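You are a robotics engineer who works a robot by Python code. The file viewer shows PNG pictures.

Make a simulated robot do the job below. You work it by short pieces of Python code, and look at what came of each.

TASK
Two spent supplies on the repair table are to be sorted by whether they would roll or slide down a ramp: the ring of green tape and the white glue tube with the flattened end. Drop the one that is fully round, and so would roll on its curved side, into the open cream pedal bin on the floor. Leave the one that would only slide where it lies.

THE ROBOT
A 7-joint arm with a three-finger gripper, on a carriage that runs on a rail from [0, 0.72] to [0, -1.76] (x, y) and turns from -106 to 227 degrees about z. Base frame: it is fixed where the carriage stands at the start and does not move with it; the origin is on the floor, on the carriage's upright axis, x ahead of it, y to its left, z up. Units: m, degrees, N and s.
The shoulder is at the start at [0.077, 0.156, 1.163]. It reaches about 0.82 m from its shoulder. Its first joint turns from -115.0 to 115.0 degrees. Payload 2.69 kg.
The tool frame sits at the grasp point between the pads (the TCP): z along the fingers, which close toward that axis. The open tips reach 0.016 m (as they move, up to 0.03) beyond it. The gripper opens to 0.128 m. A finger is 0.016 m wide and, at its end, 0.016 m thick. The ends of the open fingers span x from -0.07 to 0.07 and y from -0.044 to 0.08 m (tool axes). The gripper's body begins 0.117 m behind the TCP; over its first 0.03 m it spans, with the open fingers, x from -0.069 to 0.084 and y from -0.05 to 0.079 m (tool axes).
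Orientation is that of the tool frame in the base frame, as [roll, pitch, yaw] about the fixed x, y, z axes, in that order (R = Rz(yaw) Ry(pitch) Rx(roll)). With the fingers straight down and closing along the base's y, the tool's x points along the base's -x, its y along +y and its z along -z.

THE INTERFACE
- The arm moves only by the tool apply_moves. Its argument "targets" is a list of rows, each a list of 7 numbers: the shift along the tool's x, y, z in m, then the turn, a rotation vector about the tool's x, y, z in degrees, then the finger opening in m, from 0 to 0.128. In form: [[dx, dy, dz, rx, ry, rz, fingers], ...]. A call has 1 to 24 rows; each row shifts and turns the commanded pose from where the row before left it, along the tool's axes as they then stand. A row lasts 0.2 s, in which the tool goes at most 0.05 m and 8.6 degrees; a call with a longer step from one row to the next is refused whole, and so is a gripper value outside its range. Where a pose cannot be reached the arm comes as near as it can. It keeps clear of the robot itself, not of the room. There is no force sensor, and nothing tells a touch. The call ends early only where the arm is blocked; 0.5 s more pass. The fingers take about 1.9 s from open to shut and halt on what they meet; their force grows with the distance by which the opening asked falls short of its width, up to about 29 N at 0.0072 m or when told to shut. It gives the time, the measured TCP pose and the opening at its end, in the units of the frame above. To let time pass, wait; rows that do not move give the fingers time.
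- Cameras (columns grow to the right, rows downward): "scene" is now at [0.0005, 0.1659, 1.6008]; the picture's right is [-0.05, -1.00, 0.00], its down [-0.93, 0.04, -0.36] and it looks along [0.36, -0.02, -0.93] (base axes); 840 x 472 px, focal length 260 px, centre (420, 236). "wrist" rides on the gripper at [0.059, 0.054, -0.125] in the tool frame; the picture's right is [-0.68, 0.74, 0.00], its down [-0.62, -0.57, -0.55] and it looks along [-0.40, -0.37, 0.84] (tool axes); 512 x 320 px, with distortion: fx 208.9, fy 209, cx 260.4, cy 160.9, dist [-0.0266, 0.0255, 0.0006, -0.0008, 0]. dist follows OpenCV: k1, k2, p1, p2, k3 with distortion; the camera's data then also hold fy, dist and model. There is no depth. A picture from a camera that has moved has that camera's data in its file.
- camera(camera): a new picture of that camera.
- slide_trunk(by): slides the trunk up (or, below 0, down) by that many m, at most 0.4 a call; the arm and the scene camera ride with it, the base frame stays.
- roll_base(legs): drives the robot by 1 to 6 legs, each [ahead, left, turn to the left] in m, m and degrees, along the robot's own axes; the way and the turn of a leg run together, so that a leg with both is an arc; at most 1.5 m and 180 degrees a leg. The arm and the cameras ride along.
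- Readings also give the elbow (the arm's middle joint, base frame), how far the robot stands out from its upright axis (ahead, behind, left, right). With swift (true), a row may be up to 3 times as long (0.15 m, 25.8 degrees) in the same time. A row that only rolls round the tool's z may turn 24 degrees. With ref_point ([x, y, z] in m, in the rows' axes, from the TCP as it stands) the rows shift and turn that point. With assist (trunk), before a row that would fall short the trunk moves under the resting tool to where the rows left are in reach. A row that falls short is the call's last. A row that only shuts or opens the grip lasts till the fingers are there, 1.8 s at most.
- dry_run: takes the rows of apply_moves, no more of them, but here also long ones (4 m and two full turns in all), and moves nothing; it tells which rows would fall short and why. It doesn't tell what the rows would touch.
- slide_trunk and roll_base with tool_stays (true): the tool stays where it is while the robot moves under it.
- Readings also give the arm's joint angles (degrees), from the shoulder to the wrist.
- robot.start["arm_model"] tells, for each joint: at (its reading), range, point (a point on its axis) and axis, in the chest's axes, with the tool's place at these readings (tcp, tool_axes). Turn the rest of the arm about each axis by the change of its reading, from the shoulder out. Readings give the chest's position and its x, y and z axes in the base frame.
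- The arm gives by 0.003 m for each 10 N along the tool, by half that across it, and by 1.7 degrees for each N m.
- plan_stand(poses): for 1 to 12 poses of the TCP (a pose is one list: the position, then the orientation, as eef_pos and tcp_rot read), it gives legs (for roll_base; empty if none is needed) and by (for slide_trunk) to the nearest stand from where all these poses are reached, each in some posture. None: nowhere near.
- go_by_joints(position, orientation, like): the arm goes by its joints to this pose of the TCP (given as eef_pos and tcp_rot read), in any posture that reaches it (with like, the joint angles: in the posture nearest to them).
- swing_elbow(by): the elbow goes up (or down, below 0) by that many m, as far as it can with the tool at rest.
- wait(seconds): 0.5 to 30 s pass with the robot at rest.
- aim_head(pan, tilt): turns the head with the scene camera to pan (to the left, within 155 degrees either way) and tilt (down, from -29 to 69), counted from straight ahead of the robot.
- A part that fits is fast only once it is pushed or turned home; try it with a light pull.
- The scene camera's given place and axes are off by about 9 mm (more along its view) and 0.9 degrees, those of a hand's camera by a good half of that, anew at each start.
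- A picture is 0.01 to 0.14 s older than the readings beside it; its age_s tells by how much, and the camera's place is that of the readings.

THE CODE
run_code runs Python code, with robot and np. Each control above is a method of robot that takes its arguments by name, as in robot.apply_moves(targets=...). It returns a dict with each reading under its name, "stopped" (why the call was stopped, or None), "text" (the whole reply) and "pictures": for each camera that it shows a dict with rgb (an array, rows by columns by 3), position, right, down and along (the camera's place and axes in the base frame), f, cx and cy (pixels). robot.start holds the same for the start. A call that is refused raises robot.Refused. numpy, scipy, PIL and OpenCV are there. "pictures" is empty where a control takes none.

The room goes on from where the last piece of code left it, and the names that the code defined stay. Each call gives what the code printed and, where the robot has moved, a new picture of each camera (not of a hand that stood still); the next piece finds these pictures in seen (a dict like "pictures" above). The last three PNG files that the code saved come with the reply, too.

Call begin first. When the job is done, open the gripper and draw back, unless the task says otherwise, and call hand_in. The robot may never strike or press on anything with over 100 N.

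Request:
begin()

```text
The code runs in /workdir/runs/start0.
clock: 0.0
eef_pos: [0.2786, 0.3251, 0.9539]
tcp_rot: [180.0, 0.1, 179.9]
opening: 0.1277
joint angles: [-83.7, 43.8, 22.2, 135.4, -6.5, 25.9, 33.3]
elbow: [0.1853, 0.247, 1.4372]
trunk travel left (down, up): [-0.8, 0.19]
robot x, y, heading: [0.0046, 0.0012, -0.1]
stands out: [0.359, 0.219, 0.93, 1.97]
chest position: [0.0002, 0.0004, 1.1831]
chest axes: [[1.0, 0.0, 0.0], [0.0, 1.0, 0.0], [0.0, 0.0, 1.0]]
head pan, tilt: [-2.6, 68.8]
at 0 s; pictures: scene, wrist
```

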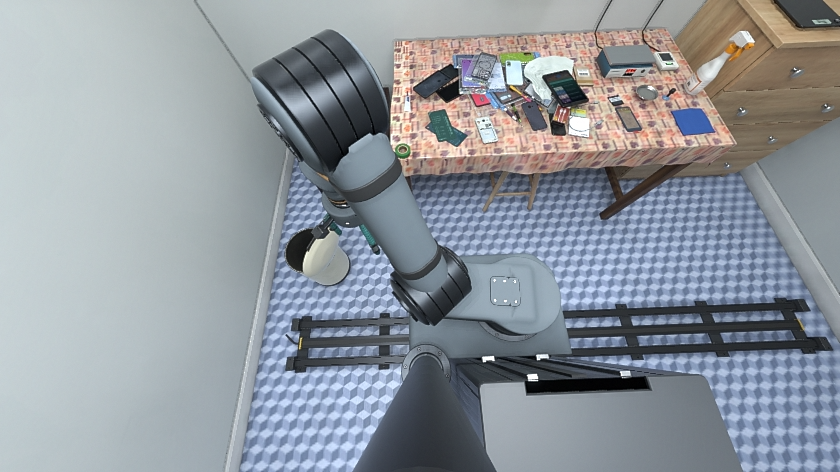

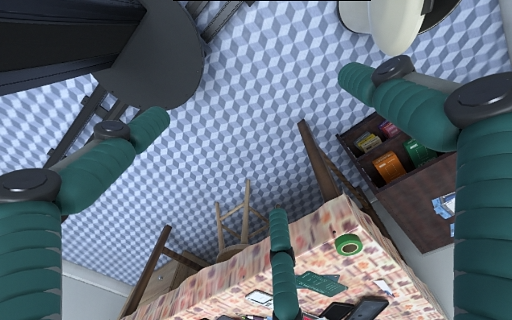

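```python
import json
from PIL import Image
print({k:v for k,v in robot.start.items() if k not in('pictures',)})
P=robot.start['pictures']
for k,v in P.items():
    print(k,{a:b for a,b in v.items() if a!='rgb'})
def crop(p,box,s,name):
    im=Image.fromarray(np.asarray(p['rgb']).astype(np.uint8)).crop(box)
    im=im.resize((im.width*s,im.height*s),Image.BICUBIC); im.save(name)
crop(P['scene'],(370,20,570,190),5,'a.png')
crop(P['scene'],(260,190,400,310),6,'b.png')
crop(P['wrist'],(280,180,460,320),5,'c.png')
```

```text
{'stopped': None, 'text': 'clock: 0.0\neef_pos: [0.2786, 0.3251, 0.9539]\ntcp_rot: [180.0, 0.1, 179.9]\nopening: 0.1277\njoint angles: [-83.7, 43.8, 22.2, 135.4, -6.5, 25.9, 33.3]\nelbow: [0.1853, 0.247, 1.4372]\ntrunk travel left (down, up): [-0.8, 0.19]\nrobot x, y, heading: [0.0046, 0.0012, -0.1]\nstands out: [0.359, 0.219, 0.93, 1.97]\nchest position: [0.0002, 0.0004, 1.1831]\nchest axes: [[1.0, 0.0, 0.0], [0.0, 1.0, 0.0], [0.0, 0.0, 1.0]]\nhead pan, tilt: [-2.6, 68.8]', 'clock': 0.0, 'eef_pos': [0.2786, 0.3251, 0.9539], 'tcp_rot': [180.0, 0.1, 179.9], 'opening': 0.1277, 'joint angles': [-83.7, 43.8, 22.2, 135.4, -6.5, 25.9, 33.3], 'elbow': [0.1853, 0.247, 1.4372], 'trunk travel left (down, up)': [-0.8, 0.19], 'robot x, y, heading': [0.0046, 0.0012, -0.1], 'stands out': [0.359, 0.219, 0.93, 1.97], 'chest position': [0.0002, 0.0004, 1.1831], 'chest axes': [[1.0, 0.0, 0.0], [0.0, 1.0, 0.0], [0.0, 0.0, 1.0]], 'head pan, tilt': [-2.6, 68.8], 'arm_model': {'at': [-83.7, 43.8, 22.2, 135.43, -6.5, 25.88, 33.3], 'range': [[-112.0, 112.0], [-135.0, 135.0], [-18.0, 155.0], [2.0, 147.0], [-164.0, 164.0], [-164.0, 164.0], [-172.0, 172.0]], 'point': [[0.06, 0.0, -0.1], [0.0772, 0.1561, -0.02], [0.0772, 0.1561, 0.0], [0.1854, 0.2465, 0.2527], [0.2321, 0.2856, 0.197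], [0.2784, 0.3243, 0.0505], [0.2784, 0.3243, -0.0195]], 'axis': [[0.0, 0.0, -1.0], [0.0, 0.0, -1.0], [-0.6415, 0.7671, 0.0], [-0.6415, 0.7671, 0.0], [0.292, 0.2442, -0.9247], [-0.4755, 0.724, -0.4998], [-0.0001, 0.0004, -1.0]], 'slides': [False, False, False, False, False, False, False], 'tcp': [0.2783, 0.3244, -0.2295], 'tool_axes': [[-1.0, -0.0001, 0.0001], [-0.0001, 1.0, 0.0004], [-0.0001, 0.0004, -1.0]]}}
scene {'position': array([5.0000e-04, 1.6590e-01, 1.6008e+00]), 'right': array([-0.0462, -0.9989,  0.    ]), 'down': array([-0.931 ,  0.0431, -0.3624]), 'along': array([ 0.362 , -0.0167, -0.932 ]), 'f': 260.5, 'cx': 420.0, 'cy': 236.0, 'age_s': 0.03}
wrist {'position': array([0.2202, 0.3776, 1.0788]), 'right': array([ 0.6764,  0.7365, -0.0016]), 'down': array([ 0.6169, -0.5654,  0.5476]), 'along': array([ 0.4024, -0.3713, -0.8368]), 'f': 208.9, 'cx': 260.4, 'cy': 160.9, 'fy': 209.0, 'dist': array([-0.0266,  0.0255,  0.0006, -0.0008,  0.    ]), 'model': 'radial', 'age_s': 0.056}
at 0 s; pictures: a.png, b.png, c.png
```

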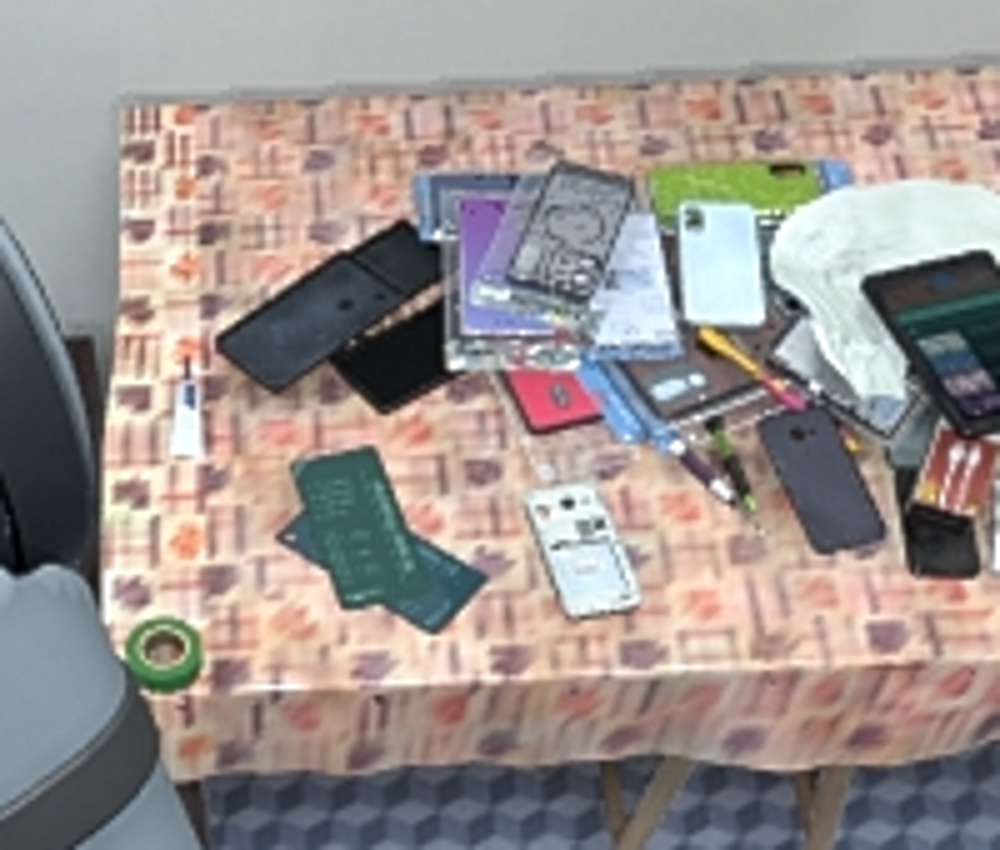

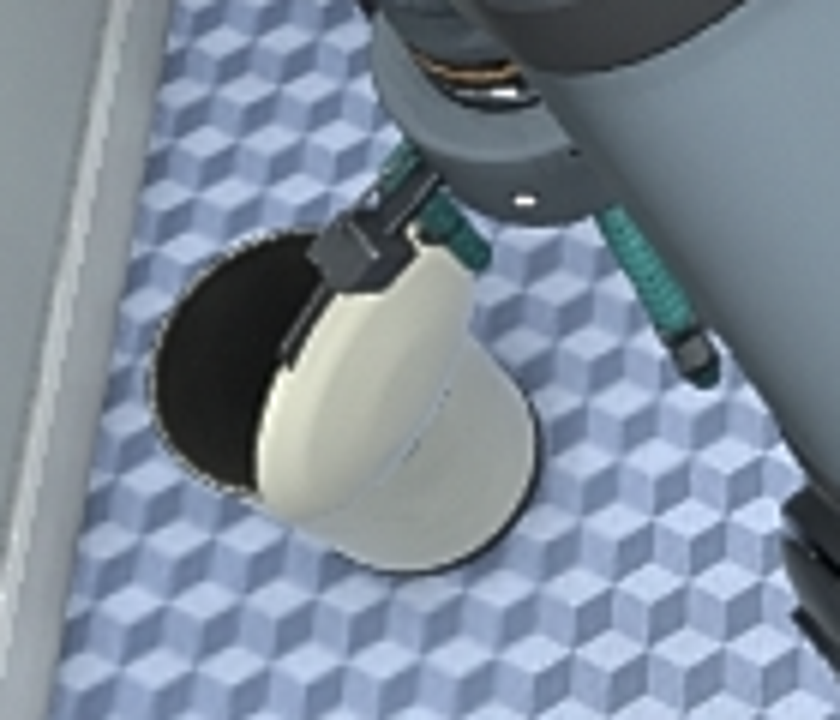

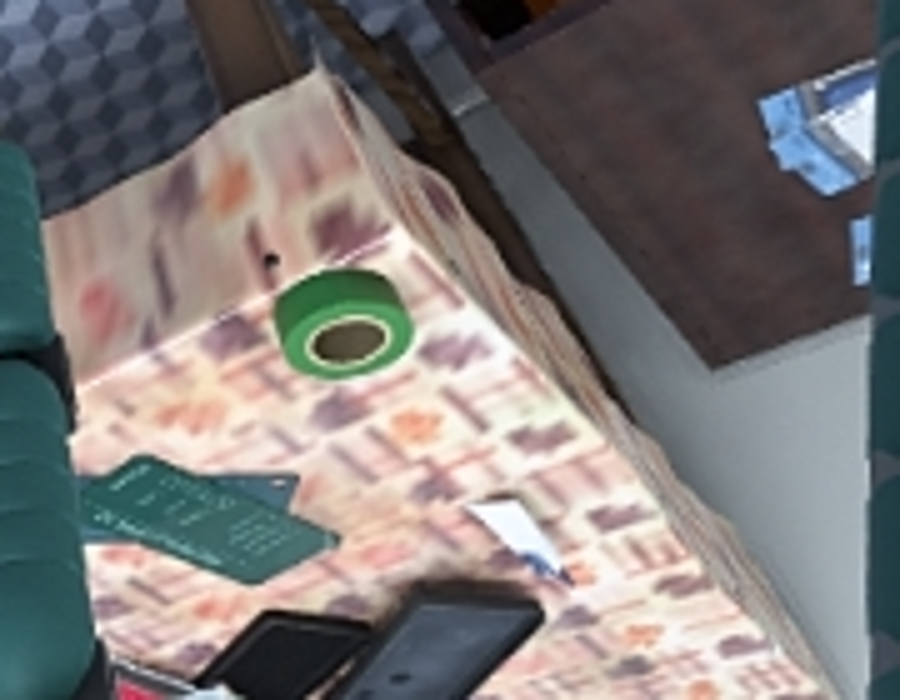

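```python
import cv2
from scipy.spatial.transform import Rotation as Rot
def ray(p,u,v):
    if 'dist' in p and p['dist'] is not None:
        K=np.array([[p['f'],0,p['cx']],[0,p.get('fy',p['f']),p['cy']],[0,0,1]])
        x,y=cv2.undistortPoints(np.array([[[u,v]]],float),K,np.array(p['dist'],float))[0,0]
    else:
        x,y=(u-p['cx'])/p['f'],(v-p['cy'])/p['f']
    d=np.array(p['right'])*x+np.array(p['down'])*y+np.array(p['along'])
    return np.array(p['position']),d/np.linalg.norm(d)
def tri(*obs):
    A=np.zeros((3,3));b=np.zeros(3);rs=[]
    for p,u,v in obs:
        o,d=ray(p,u,v);M=np.eye(3)-np.outer(d,d);A+=M;b+=M@o;rs.append((o,M))
    X=np.linalg.solve(A,b)
    return X.round(4),[round(float(np.linalg.norm(M@(X-o))),4) for o,M in rs]
def onz(p,u,v,z):
    o,d=ray(p,u,v);return (o+d*(z-o[2])/d[2]).round(4)
def proj(p,X):
    X=np.atleast_2d(X)-np.array(p['position'])
    C=np.stack([X@np.array(p['right']),X@np.array(p['down']),X@np.array(p['along'])],1)
    K=np.array([[p['f'],0,p['cx']],[0,p.get('fy',p['f']),p['cy']],[0,0,1]])
    return cv2.projectPoints(C,np.zeros(3),np.zeros(3),K,np.array(p.get('dist',np.zeros(5)),float))[0][:,0]
S0,W0=P['scene'],P['wrist']
print('tape',tri((S0,402.6,149.6),(W0,349.8,248.2)))
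print('tube end',tri((S0,370+187/5,20+456/5),(W0,280+492/5,180+502/5)))
print('bin floor',onz(S0,260+420/6,190+460/6,0),onz(S0,260+540/6,190+450/6,0),onz(S0,260+400/6,190+574/6,0))
for z in (.2,.25,.3,.35): print(z,onz(S0,260+290/6,190+365/6,z),onz(S0,260+150/6,190+375/6,z))
```

```text
tape (array([0.7182, 0.2134, 0.7508]), [0.0135, 0.0135])
tube end (array([0.9286, 0.1912, 0.7449]), [0.0159, 0.0159])
bin floor [0.4413 0.7136 0.    ] [0.4463 0.5882 0.    ] [0.322  0.7246 0.    ]
0.2 [0.484  0.7746 0.2   ] [0.4801 0.9048 0.2   ]
0.25 [0.4667 0.7529 0.25  ] [0.463  0.8784 0.25  ]
0.3 [0.4495 0.7311 0.3   ] [0.4459 0.852  0.3   ]
0.35 [0.4322 0.7094 0.35  ] [0.4288 0.8256 0.35  ]
at 0 s; pictures: none, as the robot has not moved
```

```python
cur=robot.start
def pose(r=None):
    r=r or cur
    return np.array(r['eef_pos']),Rot.from_euler('xyz',r['tcp_rot'],degrees=True)
def rows_to(p1,R1=None,op=0.128,step=0.03,astep=6,start=None):
    p0,R0=start or pose()
    if R1 is None: R1=R0
    p1=np.array(p1,float)
    rv=(R0.inv()*R1).as_rotvec()
    n=int(max(1,np.ceil(np.linalg.norm(p1-p0)/step),np.ceil(np.degrees(np.linalg.norm(rv))/astep)))
    rows=[];R=R0
    for i in range(n):
        d=R.inv().apply((p1-p0)/n)
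        rows.append([*map(float,d),*map(float,np.degrees(rv/n)),float(op)])
        R=R*Rot.from_rotvec(rv/n)
    return rows
def show(r):
    print({k:r.get(k) for k in('stopped','clock','eef_pos','tcp_rot','opening','joint angles','elbow','robot x, y, heading','trunk travel left (down, up)')})
def go(p1,R1=None,op=0.128,step=0.03,astep=6,**kw):
    global cur
    rows=rows_to(p1,R1,op,step,astep)
    for i in range(0,len(rows),24):
        cur=robot.apply_moves(targets=rows[i:i+24],**kw)
        if cur['stopped']: print(cur['text']);break
    show(cur);return cur
def down(yaw): return Rot.from_euler('xyz',[180,0,yaw],degrees=True)
rows=rows_to([0.62,0.24,0.93],down(180))
print(robot.dry_run(targets=rows)['text'])
r=go([0.62,0.24,0.93],down(180))
print(r['pictures'].keys())
```

```text
every row is in reach
{'stopped': None, 'clock': 2.9, 'eef_pos': [0.6208, 0.2392, 0.9298], 'tcp_rot': [180.0, -0.2, -179.9], 'opening': 0.1277, 'joint angles': [-39.6, 22.1, 54.6, 72.2, -16.8, 62.5, 0.5], 'elbow': [0.4255, 0.1747, 1.321], 'robot x, y, heading': [0.0046, 0.0012, -0.1], 'trunk travel left (down, up)': [-0.8, 0.19]}
dict_keys([])
at 3 s; pictures: scene, wrist
```

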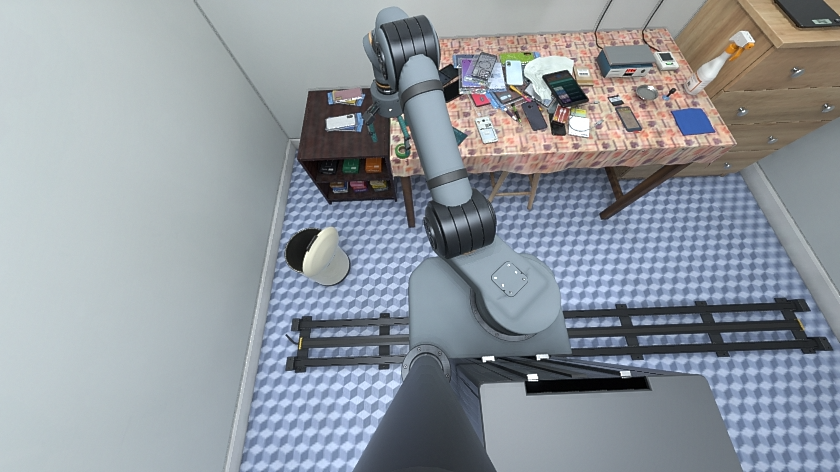

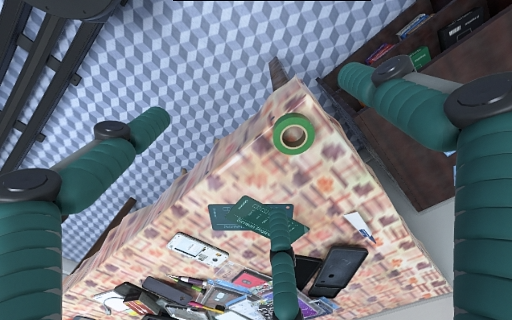

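```python
S1,W1=seen['scene'],seen['wrist']
crop(W1,(250,70,390,260),5,'a.png')
crop(S1,(270,210,370,300),8,'b.png')
r=go([0.70,0.21,0.86],down(180))
W2=robot.camera(camera='wrist')['pictures']['wrist']
crop(W2,(180,40,380,240),5,'c.png')
```

```text
{'stopped': None, 'clock': 4.3, 'eef_pos': [0.6991, 0.2114, 0.8616], 'tcp_rot': [180.0, -0.1, -179.8], 'opening': 0.1277, 'joint angles': [-23.7, 7.1, 79.8, 33.1, -22.6, 79.5, -6.0], 'elbow': [0.4817, 0.1479, 1.1984], 'robot x, y, heading': [0.0046, 0.0012, -0.1], 'trunk travel left (down, up)': [-0.8, 0.19]}
at 4 s; pictures: scene, wrist, a.png, b.png, c.png
```

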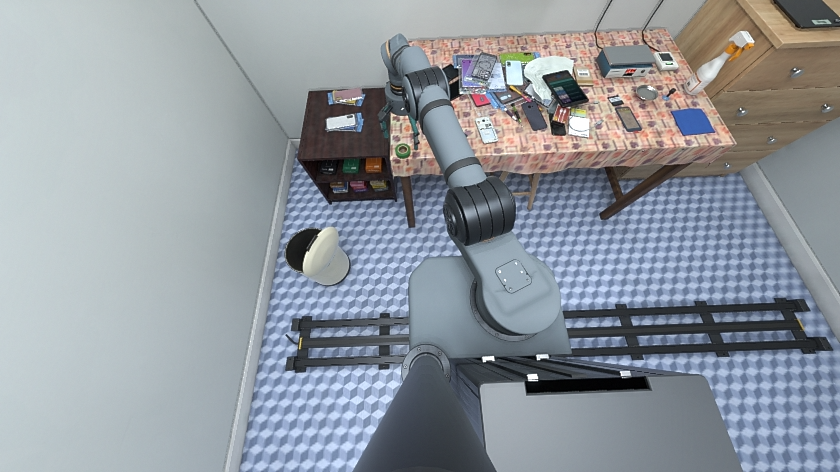

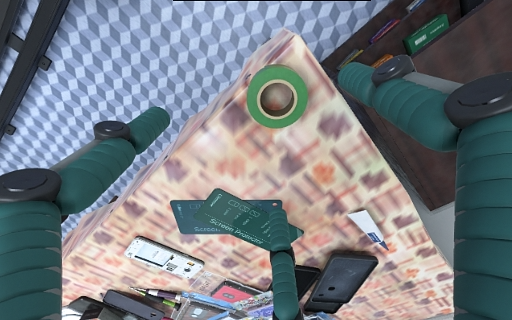

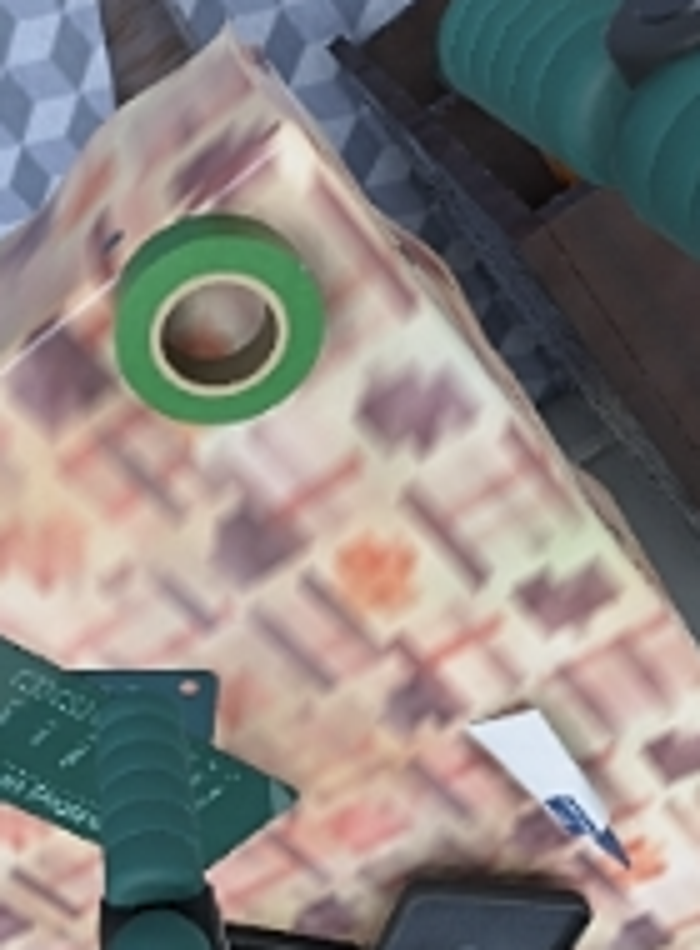

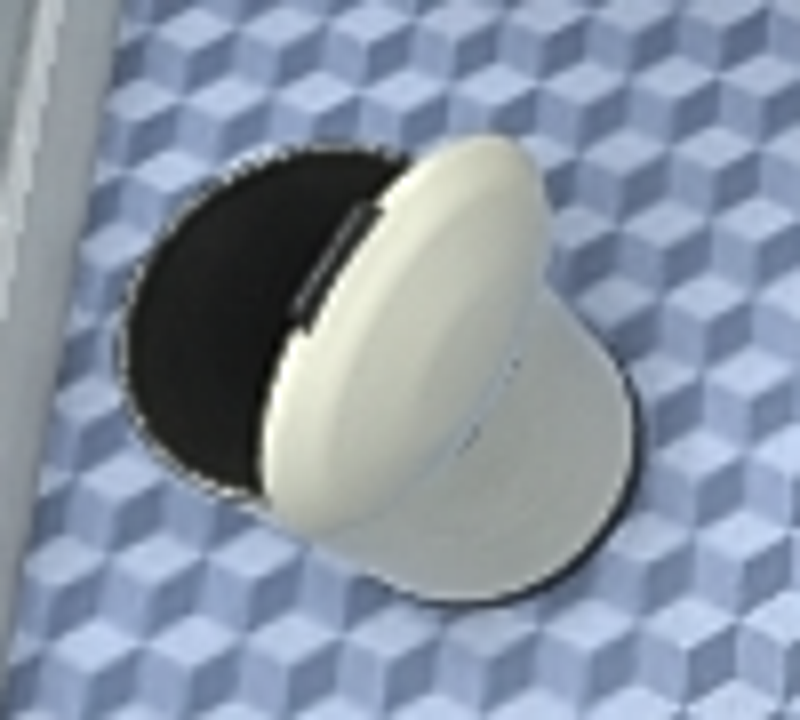

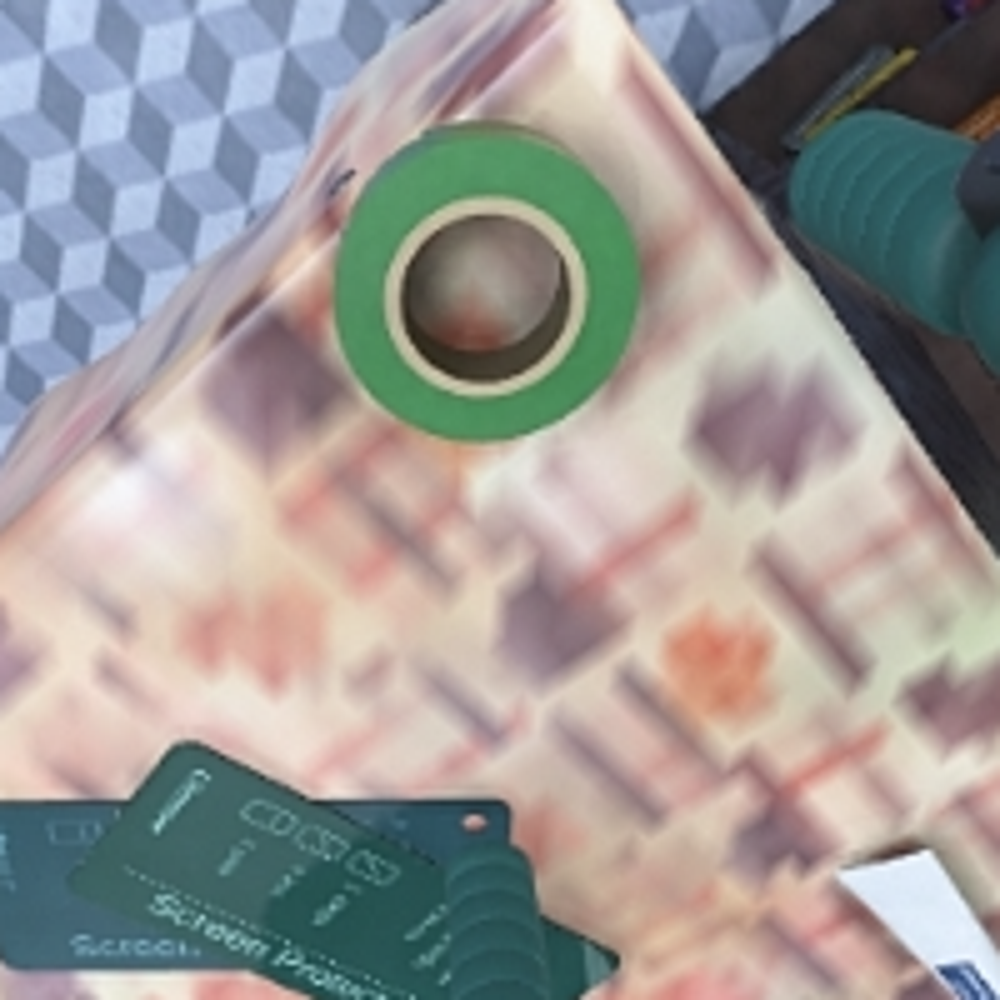

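```python
o0=(W0,349.8,248.2);o1=(W1,294,136.8);o2=(W2,277.2,99.4)
print(tri(o0,o1,o2),tri(o1,o2),tri(o0,o2),tri(o0,o1))
# table features: orange flower, card hole
print('flower',tri((W0,280+416/5,180+425/5),(W1,250+377/5,70+572/5),(W2,180+720/5,40+662/5)),tri((W1,250+377/5,70+572/5),(W2,180+720/5,40+662/5)))
print('hole',tri((W0,280+279/5,180+483/5),(W1,250+189/5,70+687/5),(W2,180+474/5,40+822/5)),tri((W1,250+189/5,70+687/5),(W2,180+474/5,40+822/5)))
X=tri(o0,o1,o2)[0]
for u,v in [(335,290),(640,280),(480,441),(490,135),(386,297),(587,297)]:
    q=onz(W2,180+u/5,40+v/5,X[2]);print(q,np.linalg.norm(q-X))
print({a:b for a,b in W2.items() if a!='rgb'})
```

```text
(array([0.6983, 0.2334, 0.7745]), [0.0019, 0.001, 0.0011]) (array([0.6972, 0.235 , 0.778 ]), [0.0001, 0.0001]) (array([0.6978, 0.2331, 0.7746]), [0.0015, 0.0015]) (array([0.6989, 0.2327, 0.7739]), [0.0014, 0.0014])
flower (array([0.8258, 0.2125, 0.7536]), [0.0022, 0.0011, 0.0015]) (array([0.8092, 0.2184, 0.7738]), [0.0001, 0.0001])
hole (array([0.8266, 0.1231, 0.7531]), [0.0012, 0.0008, 0.0006]) (array([0.8224, 0.1267, 0.7581]), [0.0001, 0.0001])
[0.6763 0.2128 0.7745] 0.030139011264472517
[0.7165 0.2598 0.7745] 0.03206555784638712
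[0.7217 0.213  0.7745] 0.031043839968663653
[0.6752 0.2549 0.7745] 0.03155724956329371
[0.6844 0.2195 0.7745] 0.019657568516986034
[0.7121 0.2497 0.7745] 0.021357200191036235
{'position': array([0.6398, 0.2654, 0.9865]), 'right': array([ 0.6766,  0.7364, -0.0018]), 'down': array([ 0.6168, -0.5653,  0.5478]), 'along': array([ 0.4023, -0.3717, -0.8367]), 'f': 208.9, 'cx': 260.4, 'cy': 160.9, 'fy': 209.0, 'dist': array([-0.0266,  0.0255,  0.0006, -0.0008,  0.    ]), 'model': 'radial', 'age_s': 0.046}
at 4 s; pictures: none, as the robot has not moved
```

```python
cur=robot.slide_trunk(by=-0.15,tool_stays=True);show(cur)
r=go([0.698,0.233,0.86],down(180))
W3=robot.camera(camera='wrist')['pictures']['wrist']
print(robot.dry_run(targets=rows_to([0.698,0.233,0.86],down(90),astep=8))['text'])
print(robot.dry_run(targets=rows_to([0.698,0.233,0.86],down(270),astep=8))['text'])
```

```text
{'stopped': None, 'clock': 7.0, 'eef_pos': [0.7001, 0.2105, 0.8617], 'tcp_rot': [180.0, 0.1, 179.9], 'opening': 0.1277, 'joint angles': [-19.2, 1.2, 69.4, 23.2, -33.5, 105.8, -15.5], 'elbow': [0.4739, 0.1368, 1.1177], 'robot x, y, heading': [0.0046, 0.0012, -0.1], 'trunk travel left (down, up)': [-0.665, 0.325]}
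{'stopped': None, 'clock': 7.6, 'eef_pos': [0.6971, 0.2208, 0.8603], 'tcp_rot': [180.0, 0.1, 179.9], 'opening': 0.1277, 'joint angles': [-22.1, 3.8, 73.1, 15.7, -36.1, 111.1, -17.8], 'elbow': [0.4743, 0.1496, 1.1002], 'robot x, y, heading': [0.0046, 0.0012, -0.1], 'trunk travel left (down, up)': [-0.665, 0.325]}
would fall short: row 8 (row 8: the arm is stretched; short by 0.002 m and 7.0 degrees; the last pose is in reach with the trunk moved by 0.05 m; with assist the robot looks for a place from which the rows are in reach)
would fall short: row 8 (row 8: the arm is stretched; short by 0.002 m and 8.0 degrees; the last pose is in reach with the trunk moved by 0.05 m; with assist the robot looks for a place from which the rows are in reach)
at 8 s; pictures: scene, wrist
```

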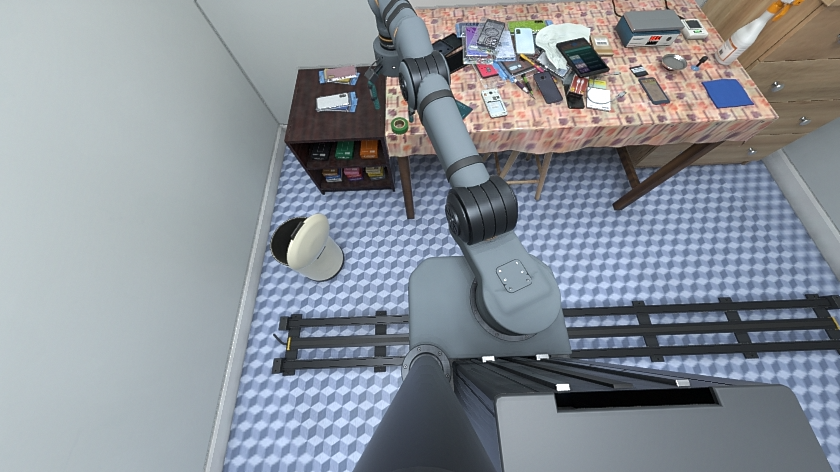

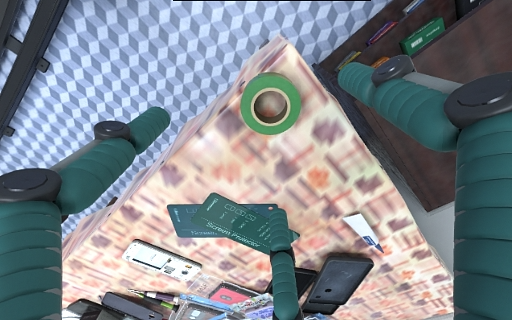

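```python
print(robot.plan_stand(poses=[[0.698,0.233,0.86,180,0,180],[0.698,0.233,0.785,180,0,180],[0.698,0.233,0.86,180,0,90],[0.698,0.233,0.9,180,0,180]])['text'])
cur=robot.roll_base(legs=[[0,0.22,0]],tool_stays=True);print(cur['text'])
```

```text
legs: [[0.0, 0.2249, 0.0], [0.0, 0.0, -15.0]]
by: 0.1
clock: 12.4
eef_pos: [0.6955, 0.2227, 0.8604]
tcp_rot: [180.0, 0.1, 179.9]
opening: 0.1277
joint angles: [-34.3, 44.0, 67.3, 27.6, -31.9, 102.5, -41.7]
elbow: [0.4647, 0.2622, 1.126]
trunk travel left (down, up): [-0.664, 0.326]
robot x, y, heading: [0.0015, 0.2184, 0.1]
stands out: [0.777, 0.219, 0.708, 2.192]
chest position: [-0.0003, 0.2206, 1.0468]
chest axes: [[1.0, 0.0, 0.0], [0.0, 1.0, -0.0001], [0.0, 0.0001, 1.0]]
head pan, tilt: [-2.6, 68.8]
at 12 s; pictures: scene, wrist
```

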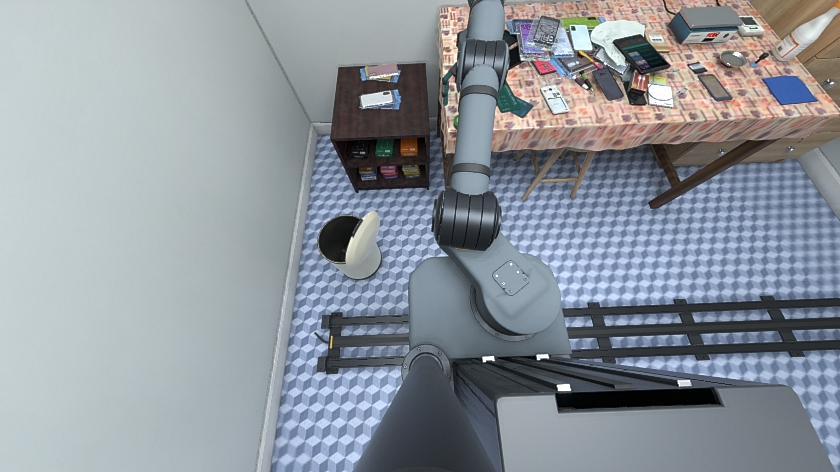

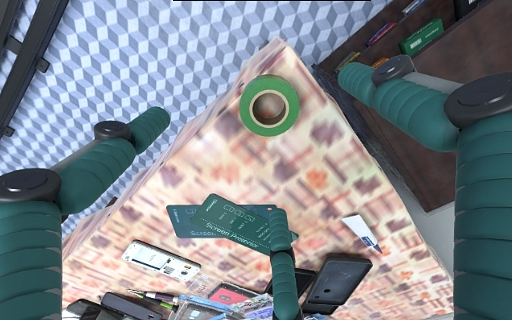

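```python
cur=robot.slide_trunk(by=0.08,tool_stays=True);show(cur)
r=go([0.698,0.233,0.86],down(180))
W3=robot.camera(camera='wrist')['pictures']['wrist']
print(robot.dry_run(targets=rows_to([0.698,0.233,0.86],down(90),astep=8))['text'])
print(robot.dry_run(targets=rows_to([0.698,0.233,0.86],down(270),astep=8))['text'])
print(robot.dry_run(targets=rows_to([0.698,0.233,0.78],down(180),astep=8))['text'])
```

```text
{'stopped': None, 'clock': 14.3, 'eef_pos': [0.6954, 0.2231, 0.86], 'tcp_rot': [180.0, 0.0, 179.9], 'opening': 0.1277, 'joint angles': [-38.7, 49.3, 77.0, 25.4, -27.6, 92.7, -38.3], 'elbow': [0.464, 0.2677, 1.1552], 'robot x, y, heading': [0.0015, 0.2183, 0.1], 'trunk travel left (down, up)': [-0.744, 0.246]}
{'stopped': None, 'clock': 14.8, 'eef_pos': [0.6987, 0.2353, 0.8589], 'tcp_rot': [180.0, 0.0, 179.9], 'opening': 0.1277, 'joint angles': [-38.6, 48.0, 77.1, 25.2, -27.7, 92.8, -37.1], 'elbow': [0.4691, 0.2723, 1.1535], 'robot x, y, heading': [0.0015, 0.2183, 0.1], 'trunk travel left (down, up)': [-0.744, 0.246]}
every row is in reach
every row is in reach
every row is in reach
at 15 s; pictures: scene, wrist
```

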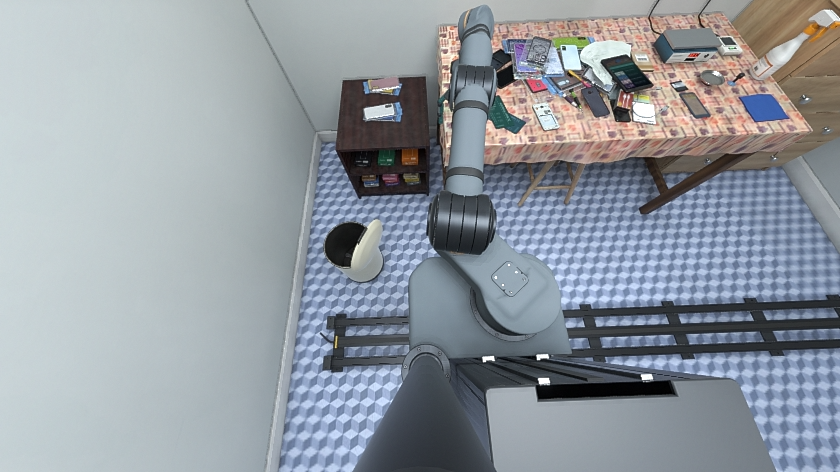

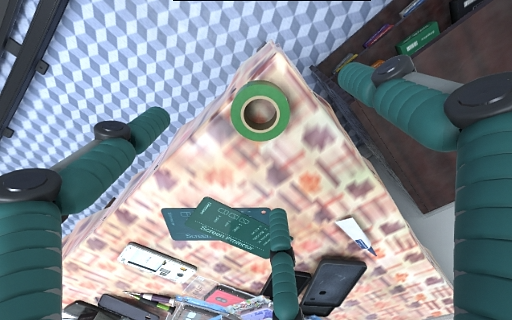

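```python
S3=seen['scene']
def wpic(): return robot.camera(camera='wrist')['pictures']['wrist']
r=go([0.698,0.233,0.86],down(270),astep=8); W4=wpic()
r=go([0.698,0.233,0.86],down(180),astep=8)
r=go([0.698,0.233,0.86],down(90),astep=8); W5=wpic()
cur=robot.apply_moves(targets=[[0,0,0,0,0,0,0.062],[0,0,0,0,0,0,0.062]]);show(cur);W5c=wpic()
cur=robot.apply_moves(targets=[[0,0,0,0,0,0,0.128],[0,0,0,0,0,0,0.128]]);show(cur)
crop(W4,(0,0,512,320),2,'a.png');crop(W5,(0,0,512,320),2,'b.png');crop(W5c,(0,0,512,320),2,'c.png')
```

```text
{'stopped': None, 'clock': 17.6, 'eef_pos': [0.6986, 0.2316, 0.8606], 'tcp_rot': [-179.7, 0.0, -89.5], 'opening': 0.1277, 'joint angles': [-34.3, 43.2, 70.7, 39.8, -23.4, 82.0, -122.9], 'elbow': [0.4709, 0.2656, 1.1903], 'robot x, y, heading': [0.0015, 0.2183, 0.1], 'trunk travel left (down, up)': [-0.744, 0.246]}
{'stopped': None, 'clock': 20.5, 'eef_pos': [0.6977, 0.233, 0.8607], 'tcp_rot': [-179.9, -0.3, 179.8], 'opening': 0.1277, 'joint angles': [-38.2, 47.7, 77.1, 25.0, -28.1, 93.6, -37.3], 'elbow': [0.4695, 0.27, 1.158], 'robot x, y, heading': [0.0015, 0.2183, 0.1], 'trunk travel left (down, up)': [-0.744, 0.246]}
{'stopped': None, 'clock': 23.2, 'eef_pos': [0.6979, 0.2319, 0.8596], 'tcp_rot': [180.0, 0.1, 89.6], 'opening': 0.1277, 'joint angles': [-39.4, 49.1, 83.8, 14.5, -30.1, 98.2, 50.6], 'elbow': [0.4676, 0.2698, 1.1398], 'robot x, y, heading': [0.0015, 0.2182, 0.1], 'trunk travel left (down, up)': [-0.744, 0.246]}
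{'stopped': None, 'clock': 24.6, 'eef_pos': [0.6979, 0.2316, 0.8597], 'tcp_rot': [-179.9, -0.4, 90.1], 'opening': 0.062, 'joint angles': [-39.3, 49.3, 83.8, 14.6, -29.6, 98.2, 49.8], 'elbow': [0.4649, 0.2711, 1.141], 'robot x, y, heading': [0.0015, 0.2183, 0.1], 'trunk travel left (down, up)': [-0.76, 0.23]}
{'stopped': None, 'clock': 26.0, 'eef_pos': [0.6979, 0.232, 0.8597], 'tcp_rot': [-180.0, 0.0, 90.2], 'opening': 0.1282, 'joint angles': [-39.4, 49.2, 83.8, 14.6, -30.0, 98.1, 50.2], 'elbow': [0.4665, 0.2741, 1.1387], 'robot x, y, heading': [0.0015, 0.2183, 0.1], 'trunk travel left (down, up)': [-0.76, 0.23]}
at 26 s; pictures: scene, wrist, a.png, b.png, c.png
```

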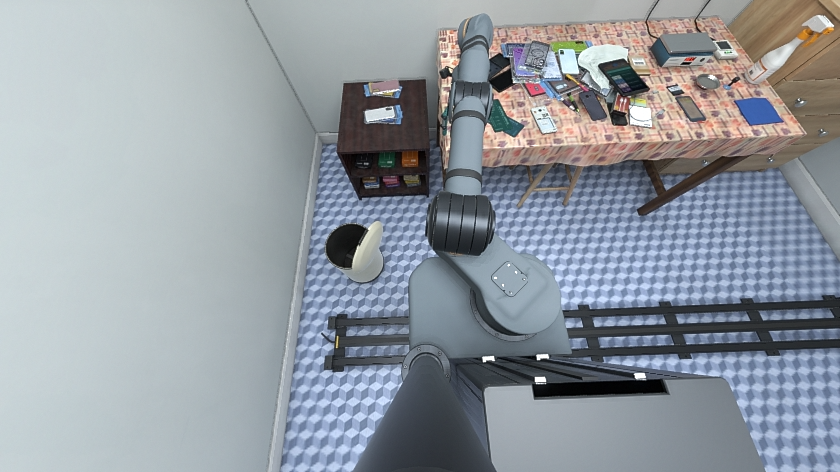

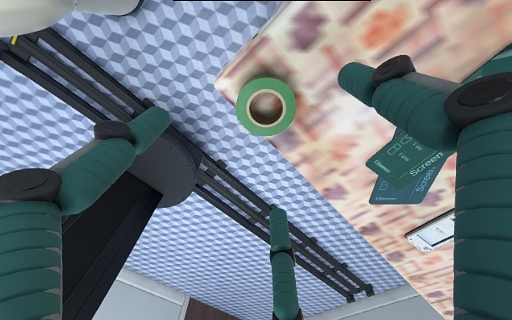

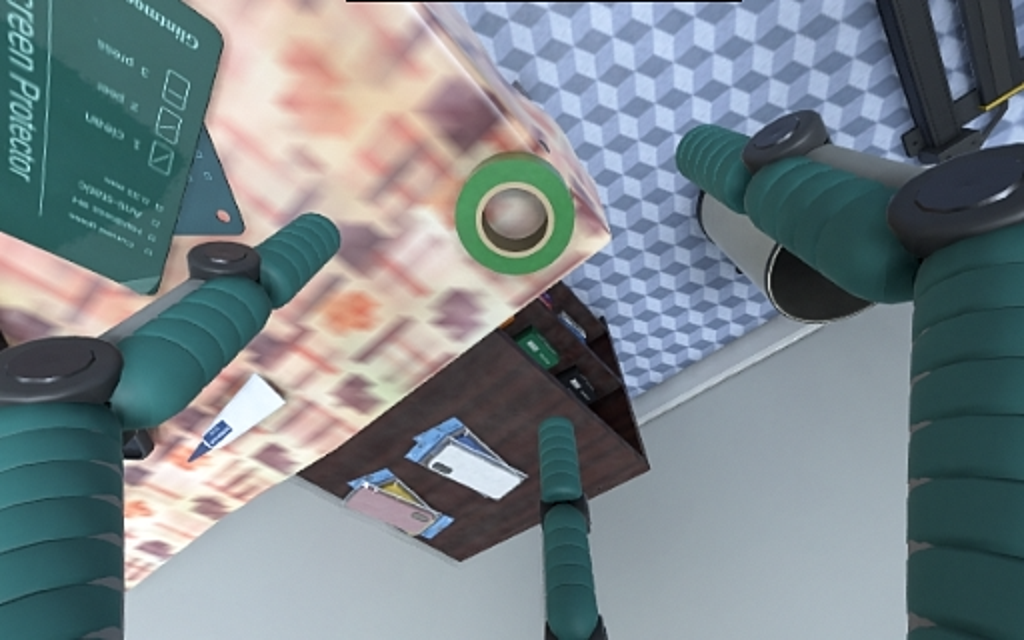

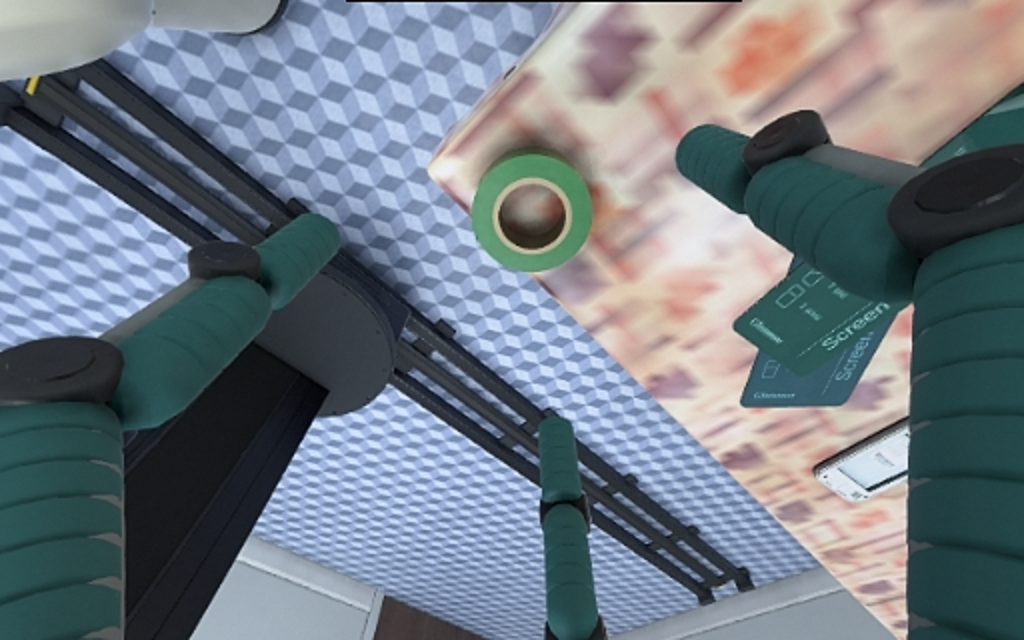

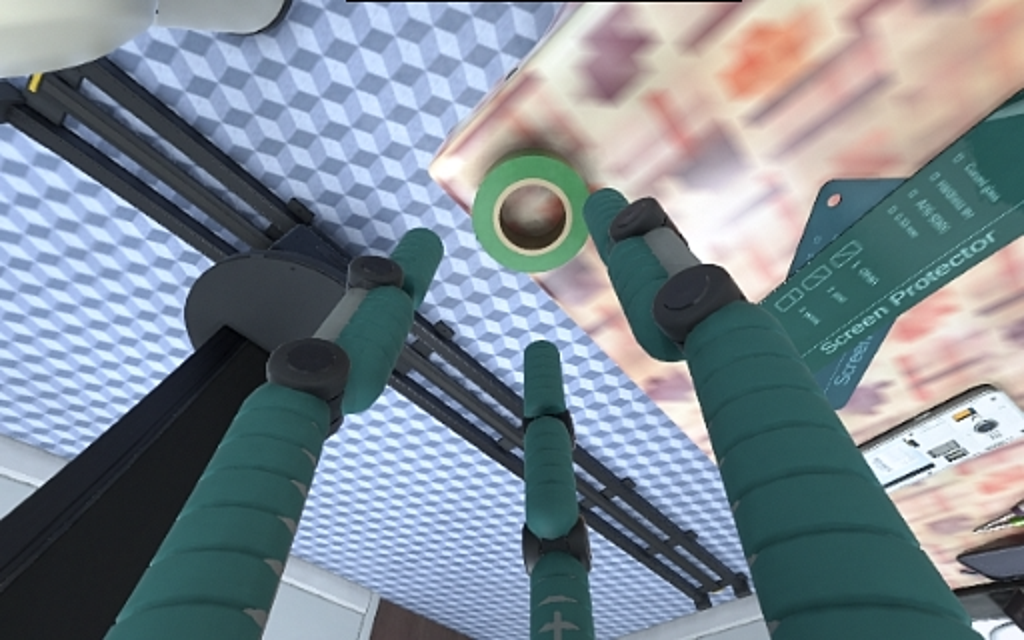

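```python
from scipy.optimize import least_squares
from scipy import ndimage as ndi
def inner(p,u,v,rad):
    im=np.asarray(p['rgb']).astype(float)
    g=im[...,1]-im[...,0]
    pts=[]
    for a in np.linspace(0,2*np.pi,48,endpoint=False):
        rr=np.arange(0,rad,0.1)
        s=ndi.map_coordinates(g,[v+rr*np.sin(a),u+rr*np.cos(a)],order=1)
        th=(s.max()-10)/2
        i=np.argmax(s>th)
        if s.max()>30: pts.append([u+rr[i]*np.cos(a),v+rr[i]*np.sin(a)])
    return np.array(pts)
views=[(W1,294,136.8,20),(W2,277.2,99.4,29),(W3,260,113,28),(W4,257.5,108.5,28),(W5,265.5,107.5,28)]
E=[inner(*v) for v in views]
for e in E: print(len(e),e.mean(0))
def corr(p,x):
    M=np.stack([p['right'],p['down'],p['along']],1)
    q=dict(p);q['position']=np.array(p['position'])+M@x[:3]
    M2=M@Rot.from_rotvec(x[3:6]).as_matrix()
    q['right'],q['down'],q['along']=M2.T
    return q
def onz_(p,u,v,z):
    o,d=ray(p,u,v);return o+d*(z-o[2])/d[2]
hole=[(W0,280+279/5-.5,180+483/5-.5),(W1,250+189/5-.5,70+687/5-.5),(W2,180+474/5-.5,40+822/5-.5),(W4,223/2-.5,215/2-.5),(W5c,834/2-.5,200/2-.5)]
def res(x):
    out=[]
    for (p,*_),e in zip(views,E):
        q=corr(p,x[:6])
        Q=np.array([onz_(q,u,v,x[8]) for u,v in e[::2]])
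        out+=list((np.linalg.norm(Q[:,:2]-x[6:8],axis=1)-x[9])/0.002)
    out+=list((proj(corr(W0,x[:6]),x[6:9])[0]-[349.3,247.7])/1.0)
    for p,u,v in hole: out+=list((proj(corr(p,x[:6]),x[10:13])[0]-[u,v])/1.0)
    out+=list(x[:3]/0.004)+list(x[3:6]/np.radians(0.4))
    return np.array(out)
s=least_squares(res,[0,0,0,0,0,0,.698,.233,.775,.02,.826,.123,.753],x_scale=0.01)
xc=s.x[:6];print(s.x.round(4),s.cost,np.sqrt(np.diag(np.linalg.inv(s.jac.T@s.jac))).round(4))
# finger tips in tool frame
def tool_ray(p,u,v,pos,R):
    o,d=ray(corr(p,xc),u,v);return R.inv().apply(o-pos),R.inv().apply(d)
for nm,pp,pos,e,tips in [('open',W5,[0.6979,0.2319,0.8596],[180.0,0.1,89.6],[(316,238),(708,153),(555,433)]),('62',W5c,[0.6979,0.2316,0.8597],[-179.9,-0.4,90.1],[(420,250),(606,210),(542,357)])]:
    R=Rot.from_euler('xyz',e,degrees=True)
    for (u,v),ang in zip(tips,(-30,90,210)):
        o,d=tool_ray(pp,u/2,v/2,np.array(pos),R)
        n=np.array([-np.sin(np.radians(ang)),np.cos(np.radians(ang)),0])
        t=-(o@n)/(d@n);X=o+t*d;print(nm,ang,X.round(4),np.hypot(*X[:2]).round(4))
```

```text
48 [293.68307427 136.5493191 ]
48 [276.91779272  99.11629406]
48 [259.86961031 113.38747957]
48 [257.2267317 108.9283744]
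48 [265.55942439 107.51692809]
[-1.000e-04  4.600e-03  3.100e-03 -3.300e-03  1.200e-03 -4.700e-03
  7.031e-01  2.293e-01  7.740e-01  2.070e-02  8.295e-01  1.202e-01
  7.550e-01] 2.746823797899792 [0.001  0.0023 0.0034 0.0044 0.0038 0.0043 0.0003 0.0003 0.0051 0.0003
 0.0023 0.0022 0.006 ]
open -30 [ 0.0626 -0.0361  0.0081] 0.0723
open 90 [-0.      0.0748  0.0036] 0.0748
open 210 [-0.0681 -0.0393  0.011 ] 0.0786
62 -30 [ 0.0328 -0.0189  0.019 ] 0.0379
62 90 [0.     0.0414 0.0157] 0.0414
62 210 [-0.0479 -0.0277  0.0384] 0.0554
at 26 s; pictures: none, as the robot has not moved
```

```python
R5=Rot.from_euler('xyz',[180.0,0.1,89.6],degrees=True);p5=np.array([0.6979,0.2319,0.8596])
tipsT=np.array([[0.072*np.cos(np.radians(a)),0.072*np.sin(np.radians(a)),0.008] for a in(-30,90,210)])
tipsW=R5.apply(tipsT)+p5
tp=np.array([(316,238),(705,152),(555,433)])/2-.5
def res2(x):
    return np.concatenate([res(x),((proj(corr(W5,x[:6]),tipsW)-tp)/1.0).ravel()])
s=least_squares(res2,s.x,x_scale=0.01)
xc=s.x[:6];print(s.x.round(4),s.cost,np.sqrt(np.diag(np.linalg.inv(s.jac.T@s.jac))).round(4))
im=cv2.resize(np.asarray(W5['rgb']).astype(np.uint8),None,fx=3,fy=3,interpolation=cv2.INTER_CUBIC)
q=corr(W5,xc)
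for T in tipsW:
    d=T-q['position'];d/=np.linalg.norm(d);a=np.cross(d,[0,0,1]);a/=np.linalg.norm(a);b=np.cross(d,a)
    c=proj(q,[T+0.008*(a*np.cos(t)+b*np.sin(t)) for t in np.linspace(0,6.283,30)])
    cv2.polylines(im,[((c+.5)*3).astype(np.int32)],True,(255,0,0),1)
Image.fromarray(im[120:720,400:1200]).save('a.png')
# tape height from the inner wall in W1
q=corr(W1,xc)
im=cv2.resize(np.asarray(W1['rgb']).astype(np.uint8),None,fx=10,fy=10,interpolation=cv2.INTER_CUBIC)
for z,col in[(s.x[8],(255,0,0)),(s.x[8]-0.019,(0,0,255))]:
  for rr in (0.0315,0.0172):
    c=proj(q,[[s.x[6]+rr*np.cos(t),s.x[7]+rr*np.sin(t),z] for t in np.linspace(0,6.283,60)])
    cv2.polylines(im,[((c+.5)*10).astype(np.int32)],True,col,1)
Image.fromarray(im[1050:1650,2650:3250]).save('b.png')
```

```text
[-0.0018  0.0042  0.0066 -0.0043  0.0074 -0.0026  0.7029  0.2291  0.7753
  0.0203  0.8267  0.1226  0.7572] 7.287992562999989 [0.0007 0.0007 0.0008 0.0038 0.003  0.0033 0.0003 0.0003 0.0017 0.0002
 0.0017 0.0015 0.0029]
at 26 s; pictures: a.png, b.png
```

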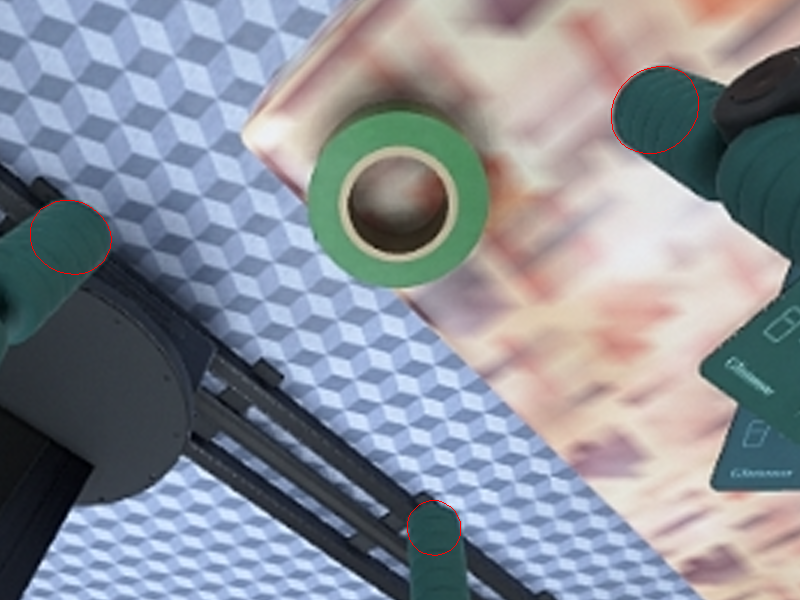

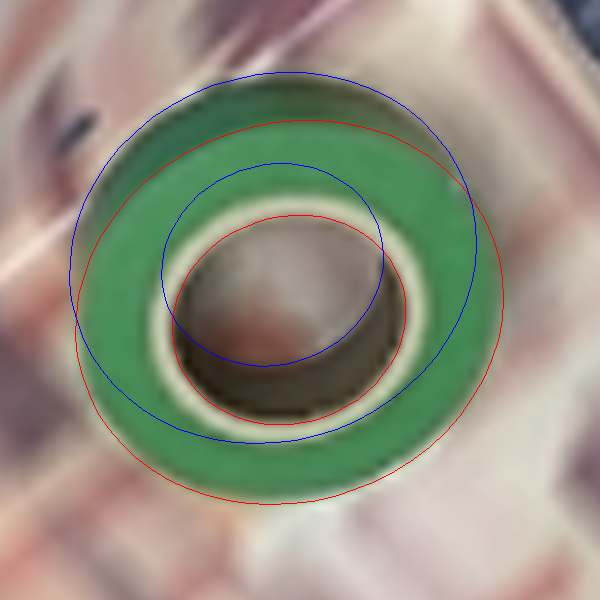

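```python
r=go([0.703,0.229,0.82],down(90),op=0.11,step=0.02)
r=go([0.703,0.229,0.787],down(90),op=0.11,step=0.01)
W6=wpic();crop(W6,(100,40,420,280),3,'a.png')
print(proj(corr(W6,xc),[0.7029,0.2291,0.7753]))
```

```text
{'stopped': None, 'clock': 27.1, 'eef_pos': [0.7028, 0.2283, 0.8214], 'tcp_rot': [-179.9, 0.0, 90.2], 'opening': 0.11, 'joint angles': [-35.7, 45.1, 87.1, 16.2, -27.4, 91.9, 53.3], 'elbow': [0.4714, 0.2685, 1.1218], 'robot x, y, heading': [0.0015, 0.2182, 0.1], 'trunk travel left (down, up)': [-0.752, 0.238]}
{'stopped': None, 'clock': 28.3, 'eef_pos': [0.7035, 0.2307, 0.7861], 'tcp_rot': [-179.8, 0.1, 89.6], 'opening': 0.11, 'joint angles': [-34.3, 43.1, 89.4, 18.0, -25.2, 86.4, 56.5], 'elbow': [0.4729, 0.2678, 1.1009], 'robot x, y, heading': [0.0015, 0.2183, 0.1], 'trunk travel left (down, up)': [-0.749, 0.241]}
[[260.94308605 146.35926121]]
at 28 s; pictures: scene, wrist, a.png
```

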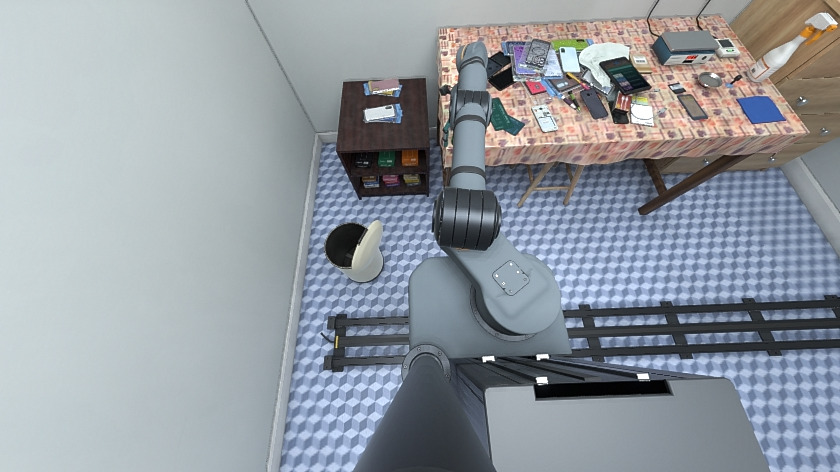

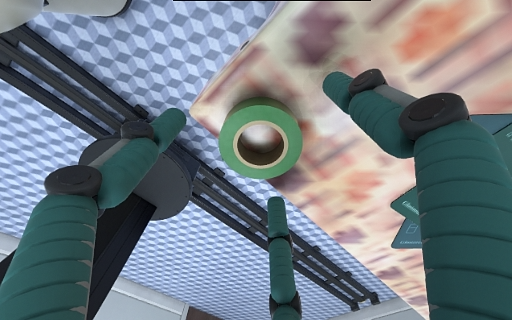

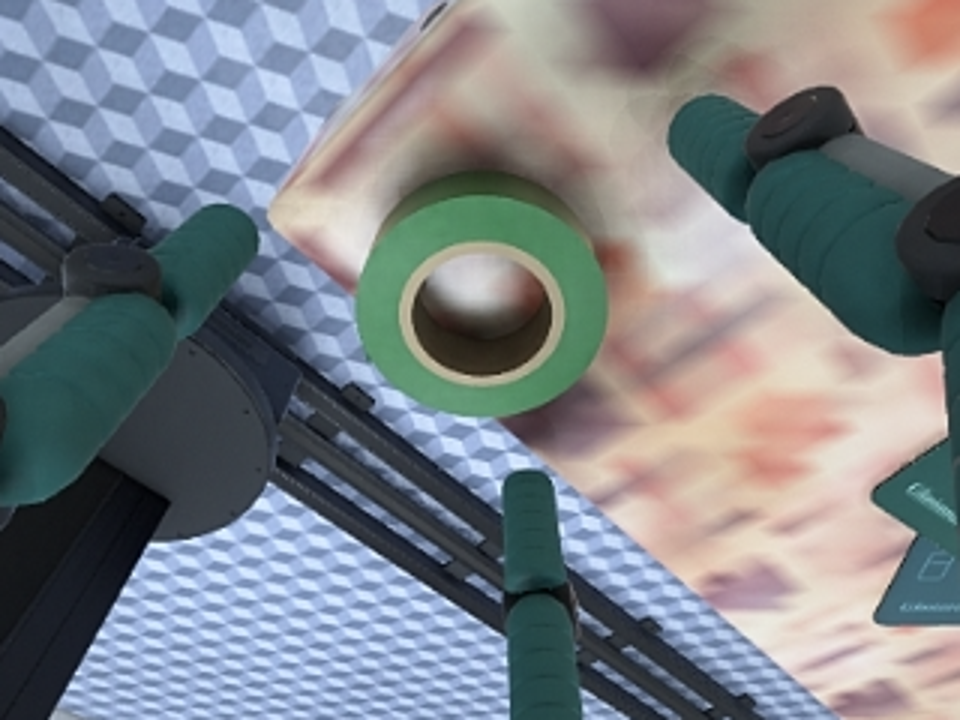

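```python
cur=robot.apply_moves(targets=[[0,0,0,0,0,0,0.075]]);show(cur)
crop(wpic(),(100,40,420,280),3,'a.png')
cur=robot.apply_moves(targets=[[0,0,0,0,0,0,0.05],[0,0,0,0,0,0,0.05],[0,0,0,0,0,0,0.05]]);show(cur)
crop(wpic(),(100,40,420,280),3,'b.png')
```

```text
{'stopped': None, 'clock': 29.2, 'eef_pos': [0.7034, 0.2307, 0.7862], 'tcp_rot': [-179.8, 0.1, 89.6], 'opening': 0.0745, 'joint angles': [-34.4, 43.2, 89.4, 18.0, -25.2, 86.4, 56.4], 'elbow': [0.4729, 0.2678, 1.1009], 'robot x, y, heading': [0.0015, 0.2183, 0.1], 'trunk travel left (down, up)': [-0.749, 0.241]}
{'stopped': None, 'clock': 30.6, 'eef_pos': [0.7034, 0.2307, 0.7863], 'tcp_rot': [-179.8, 0.1, 89.6], 'opening': 0.0596, 'joint angles': [-34.4, 43.2, 89.4, 18.0, -25.2, 86.4, 56.4], 'elbow': [0.4729, 0.2678, 1.1009], 'robot x, y, heading': [0.0015, 0.2183, 0.1], 'trunk travel left (down, up)': [-0.749, 0.241]}
at 31 s; pictures: scene, wrist, a.png, b.png
```

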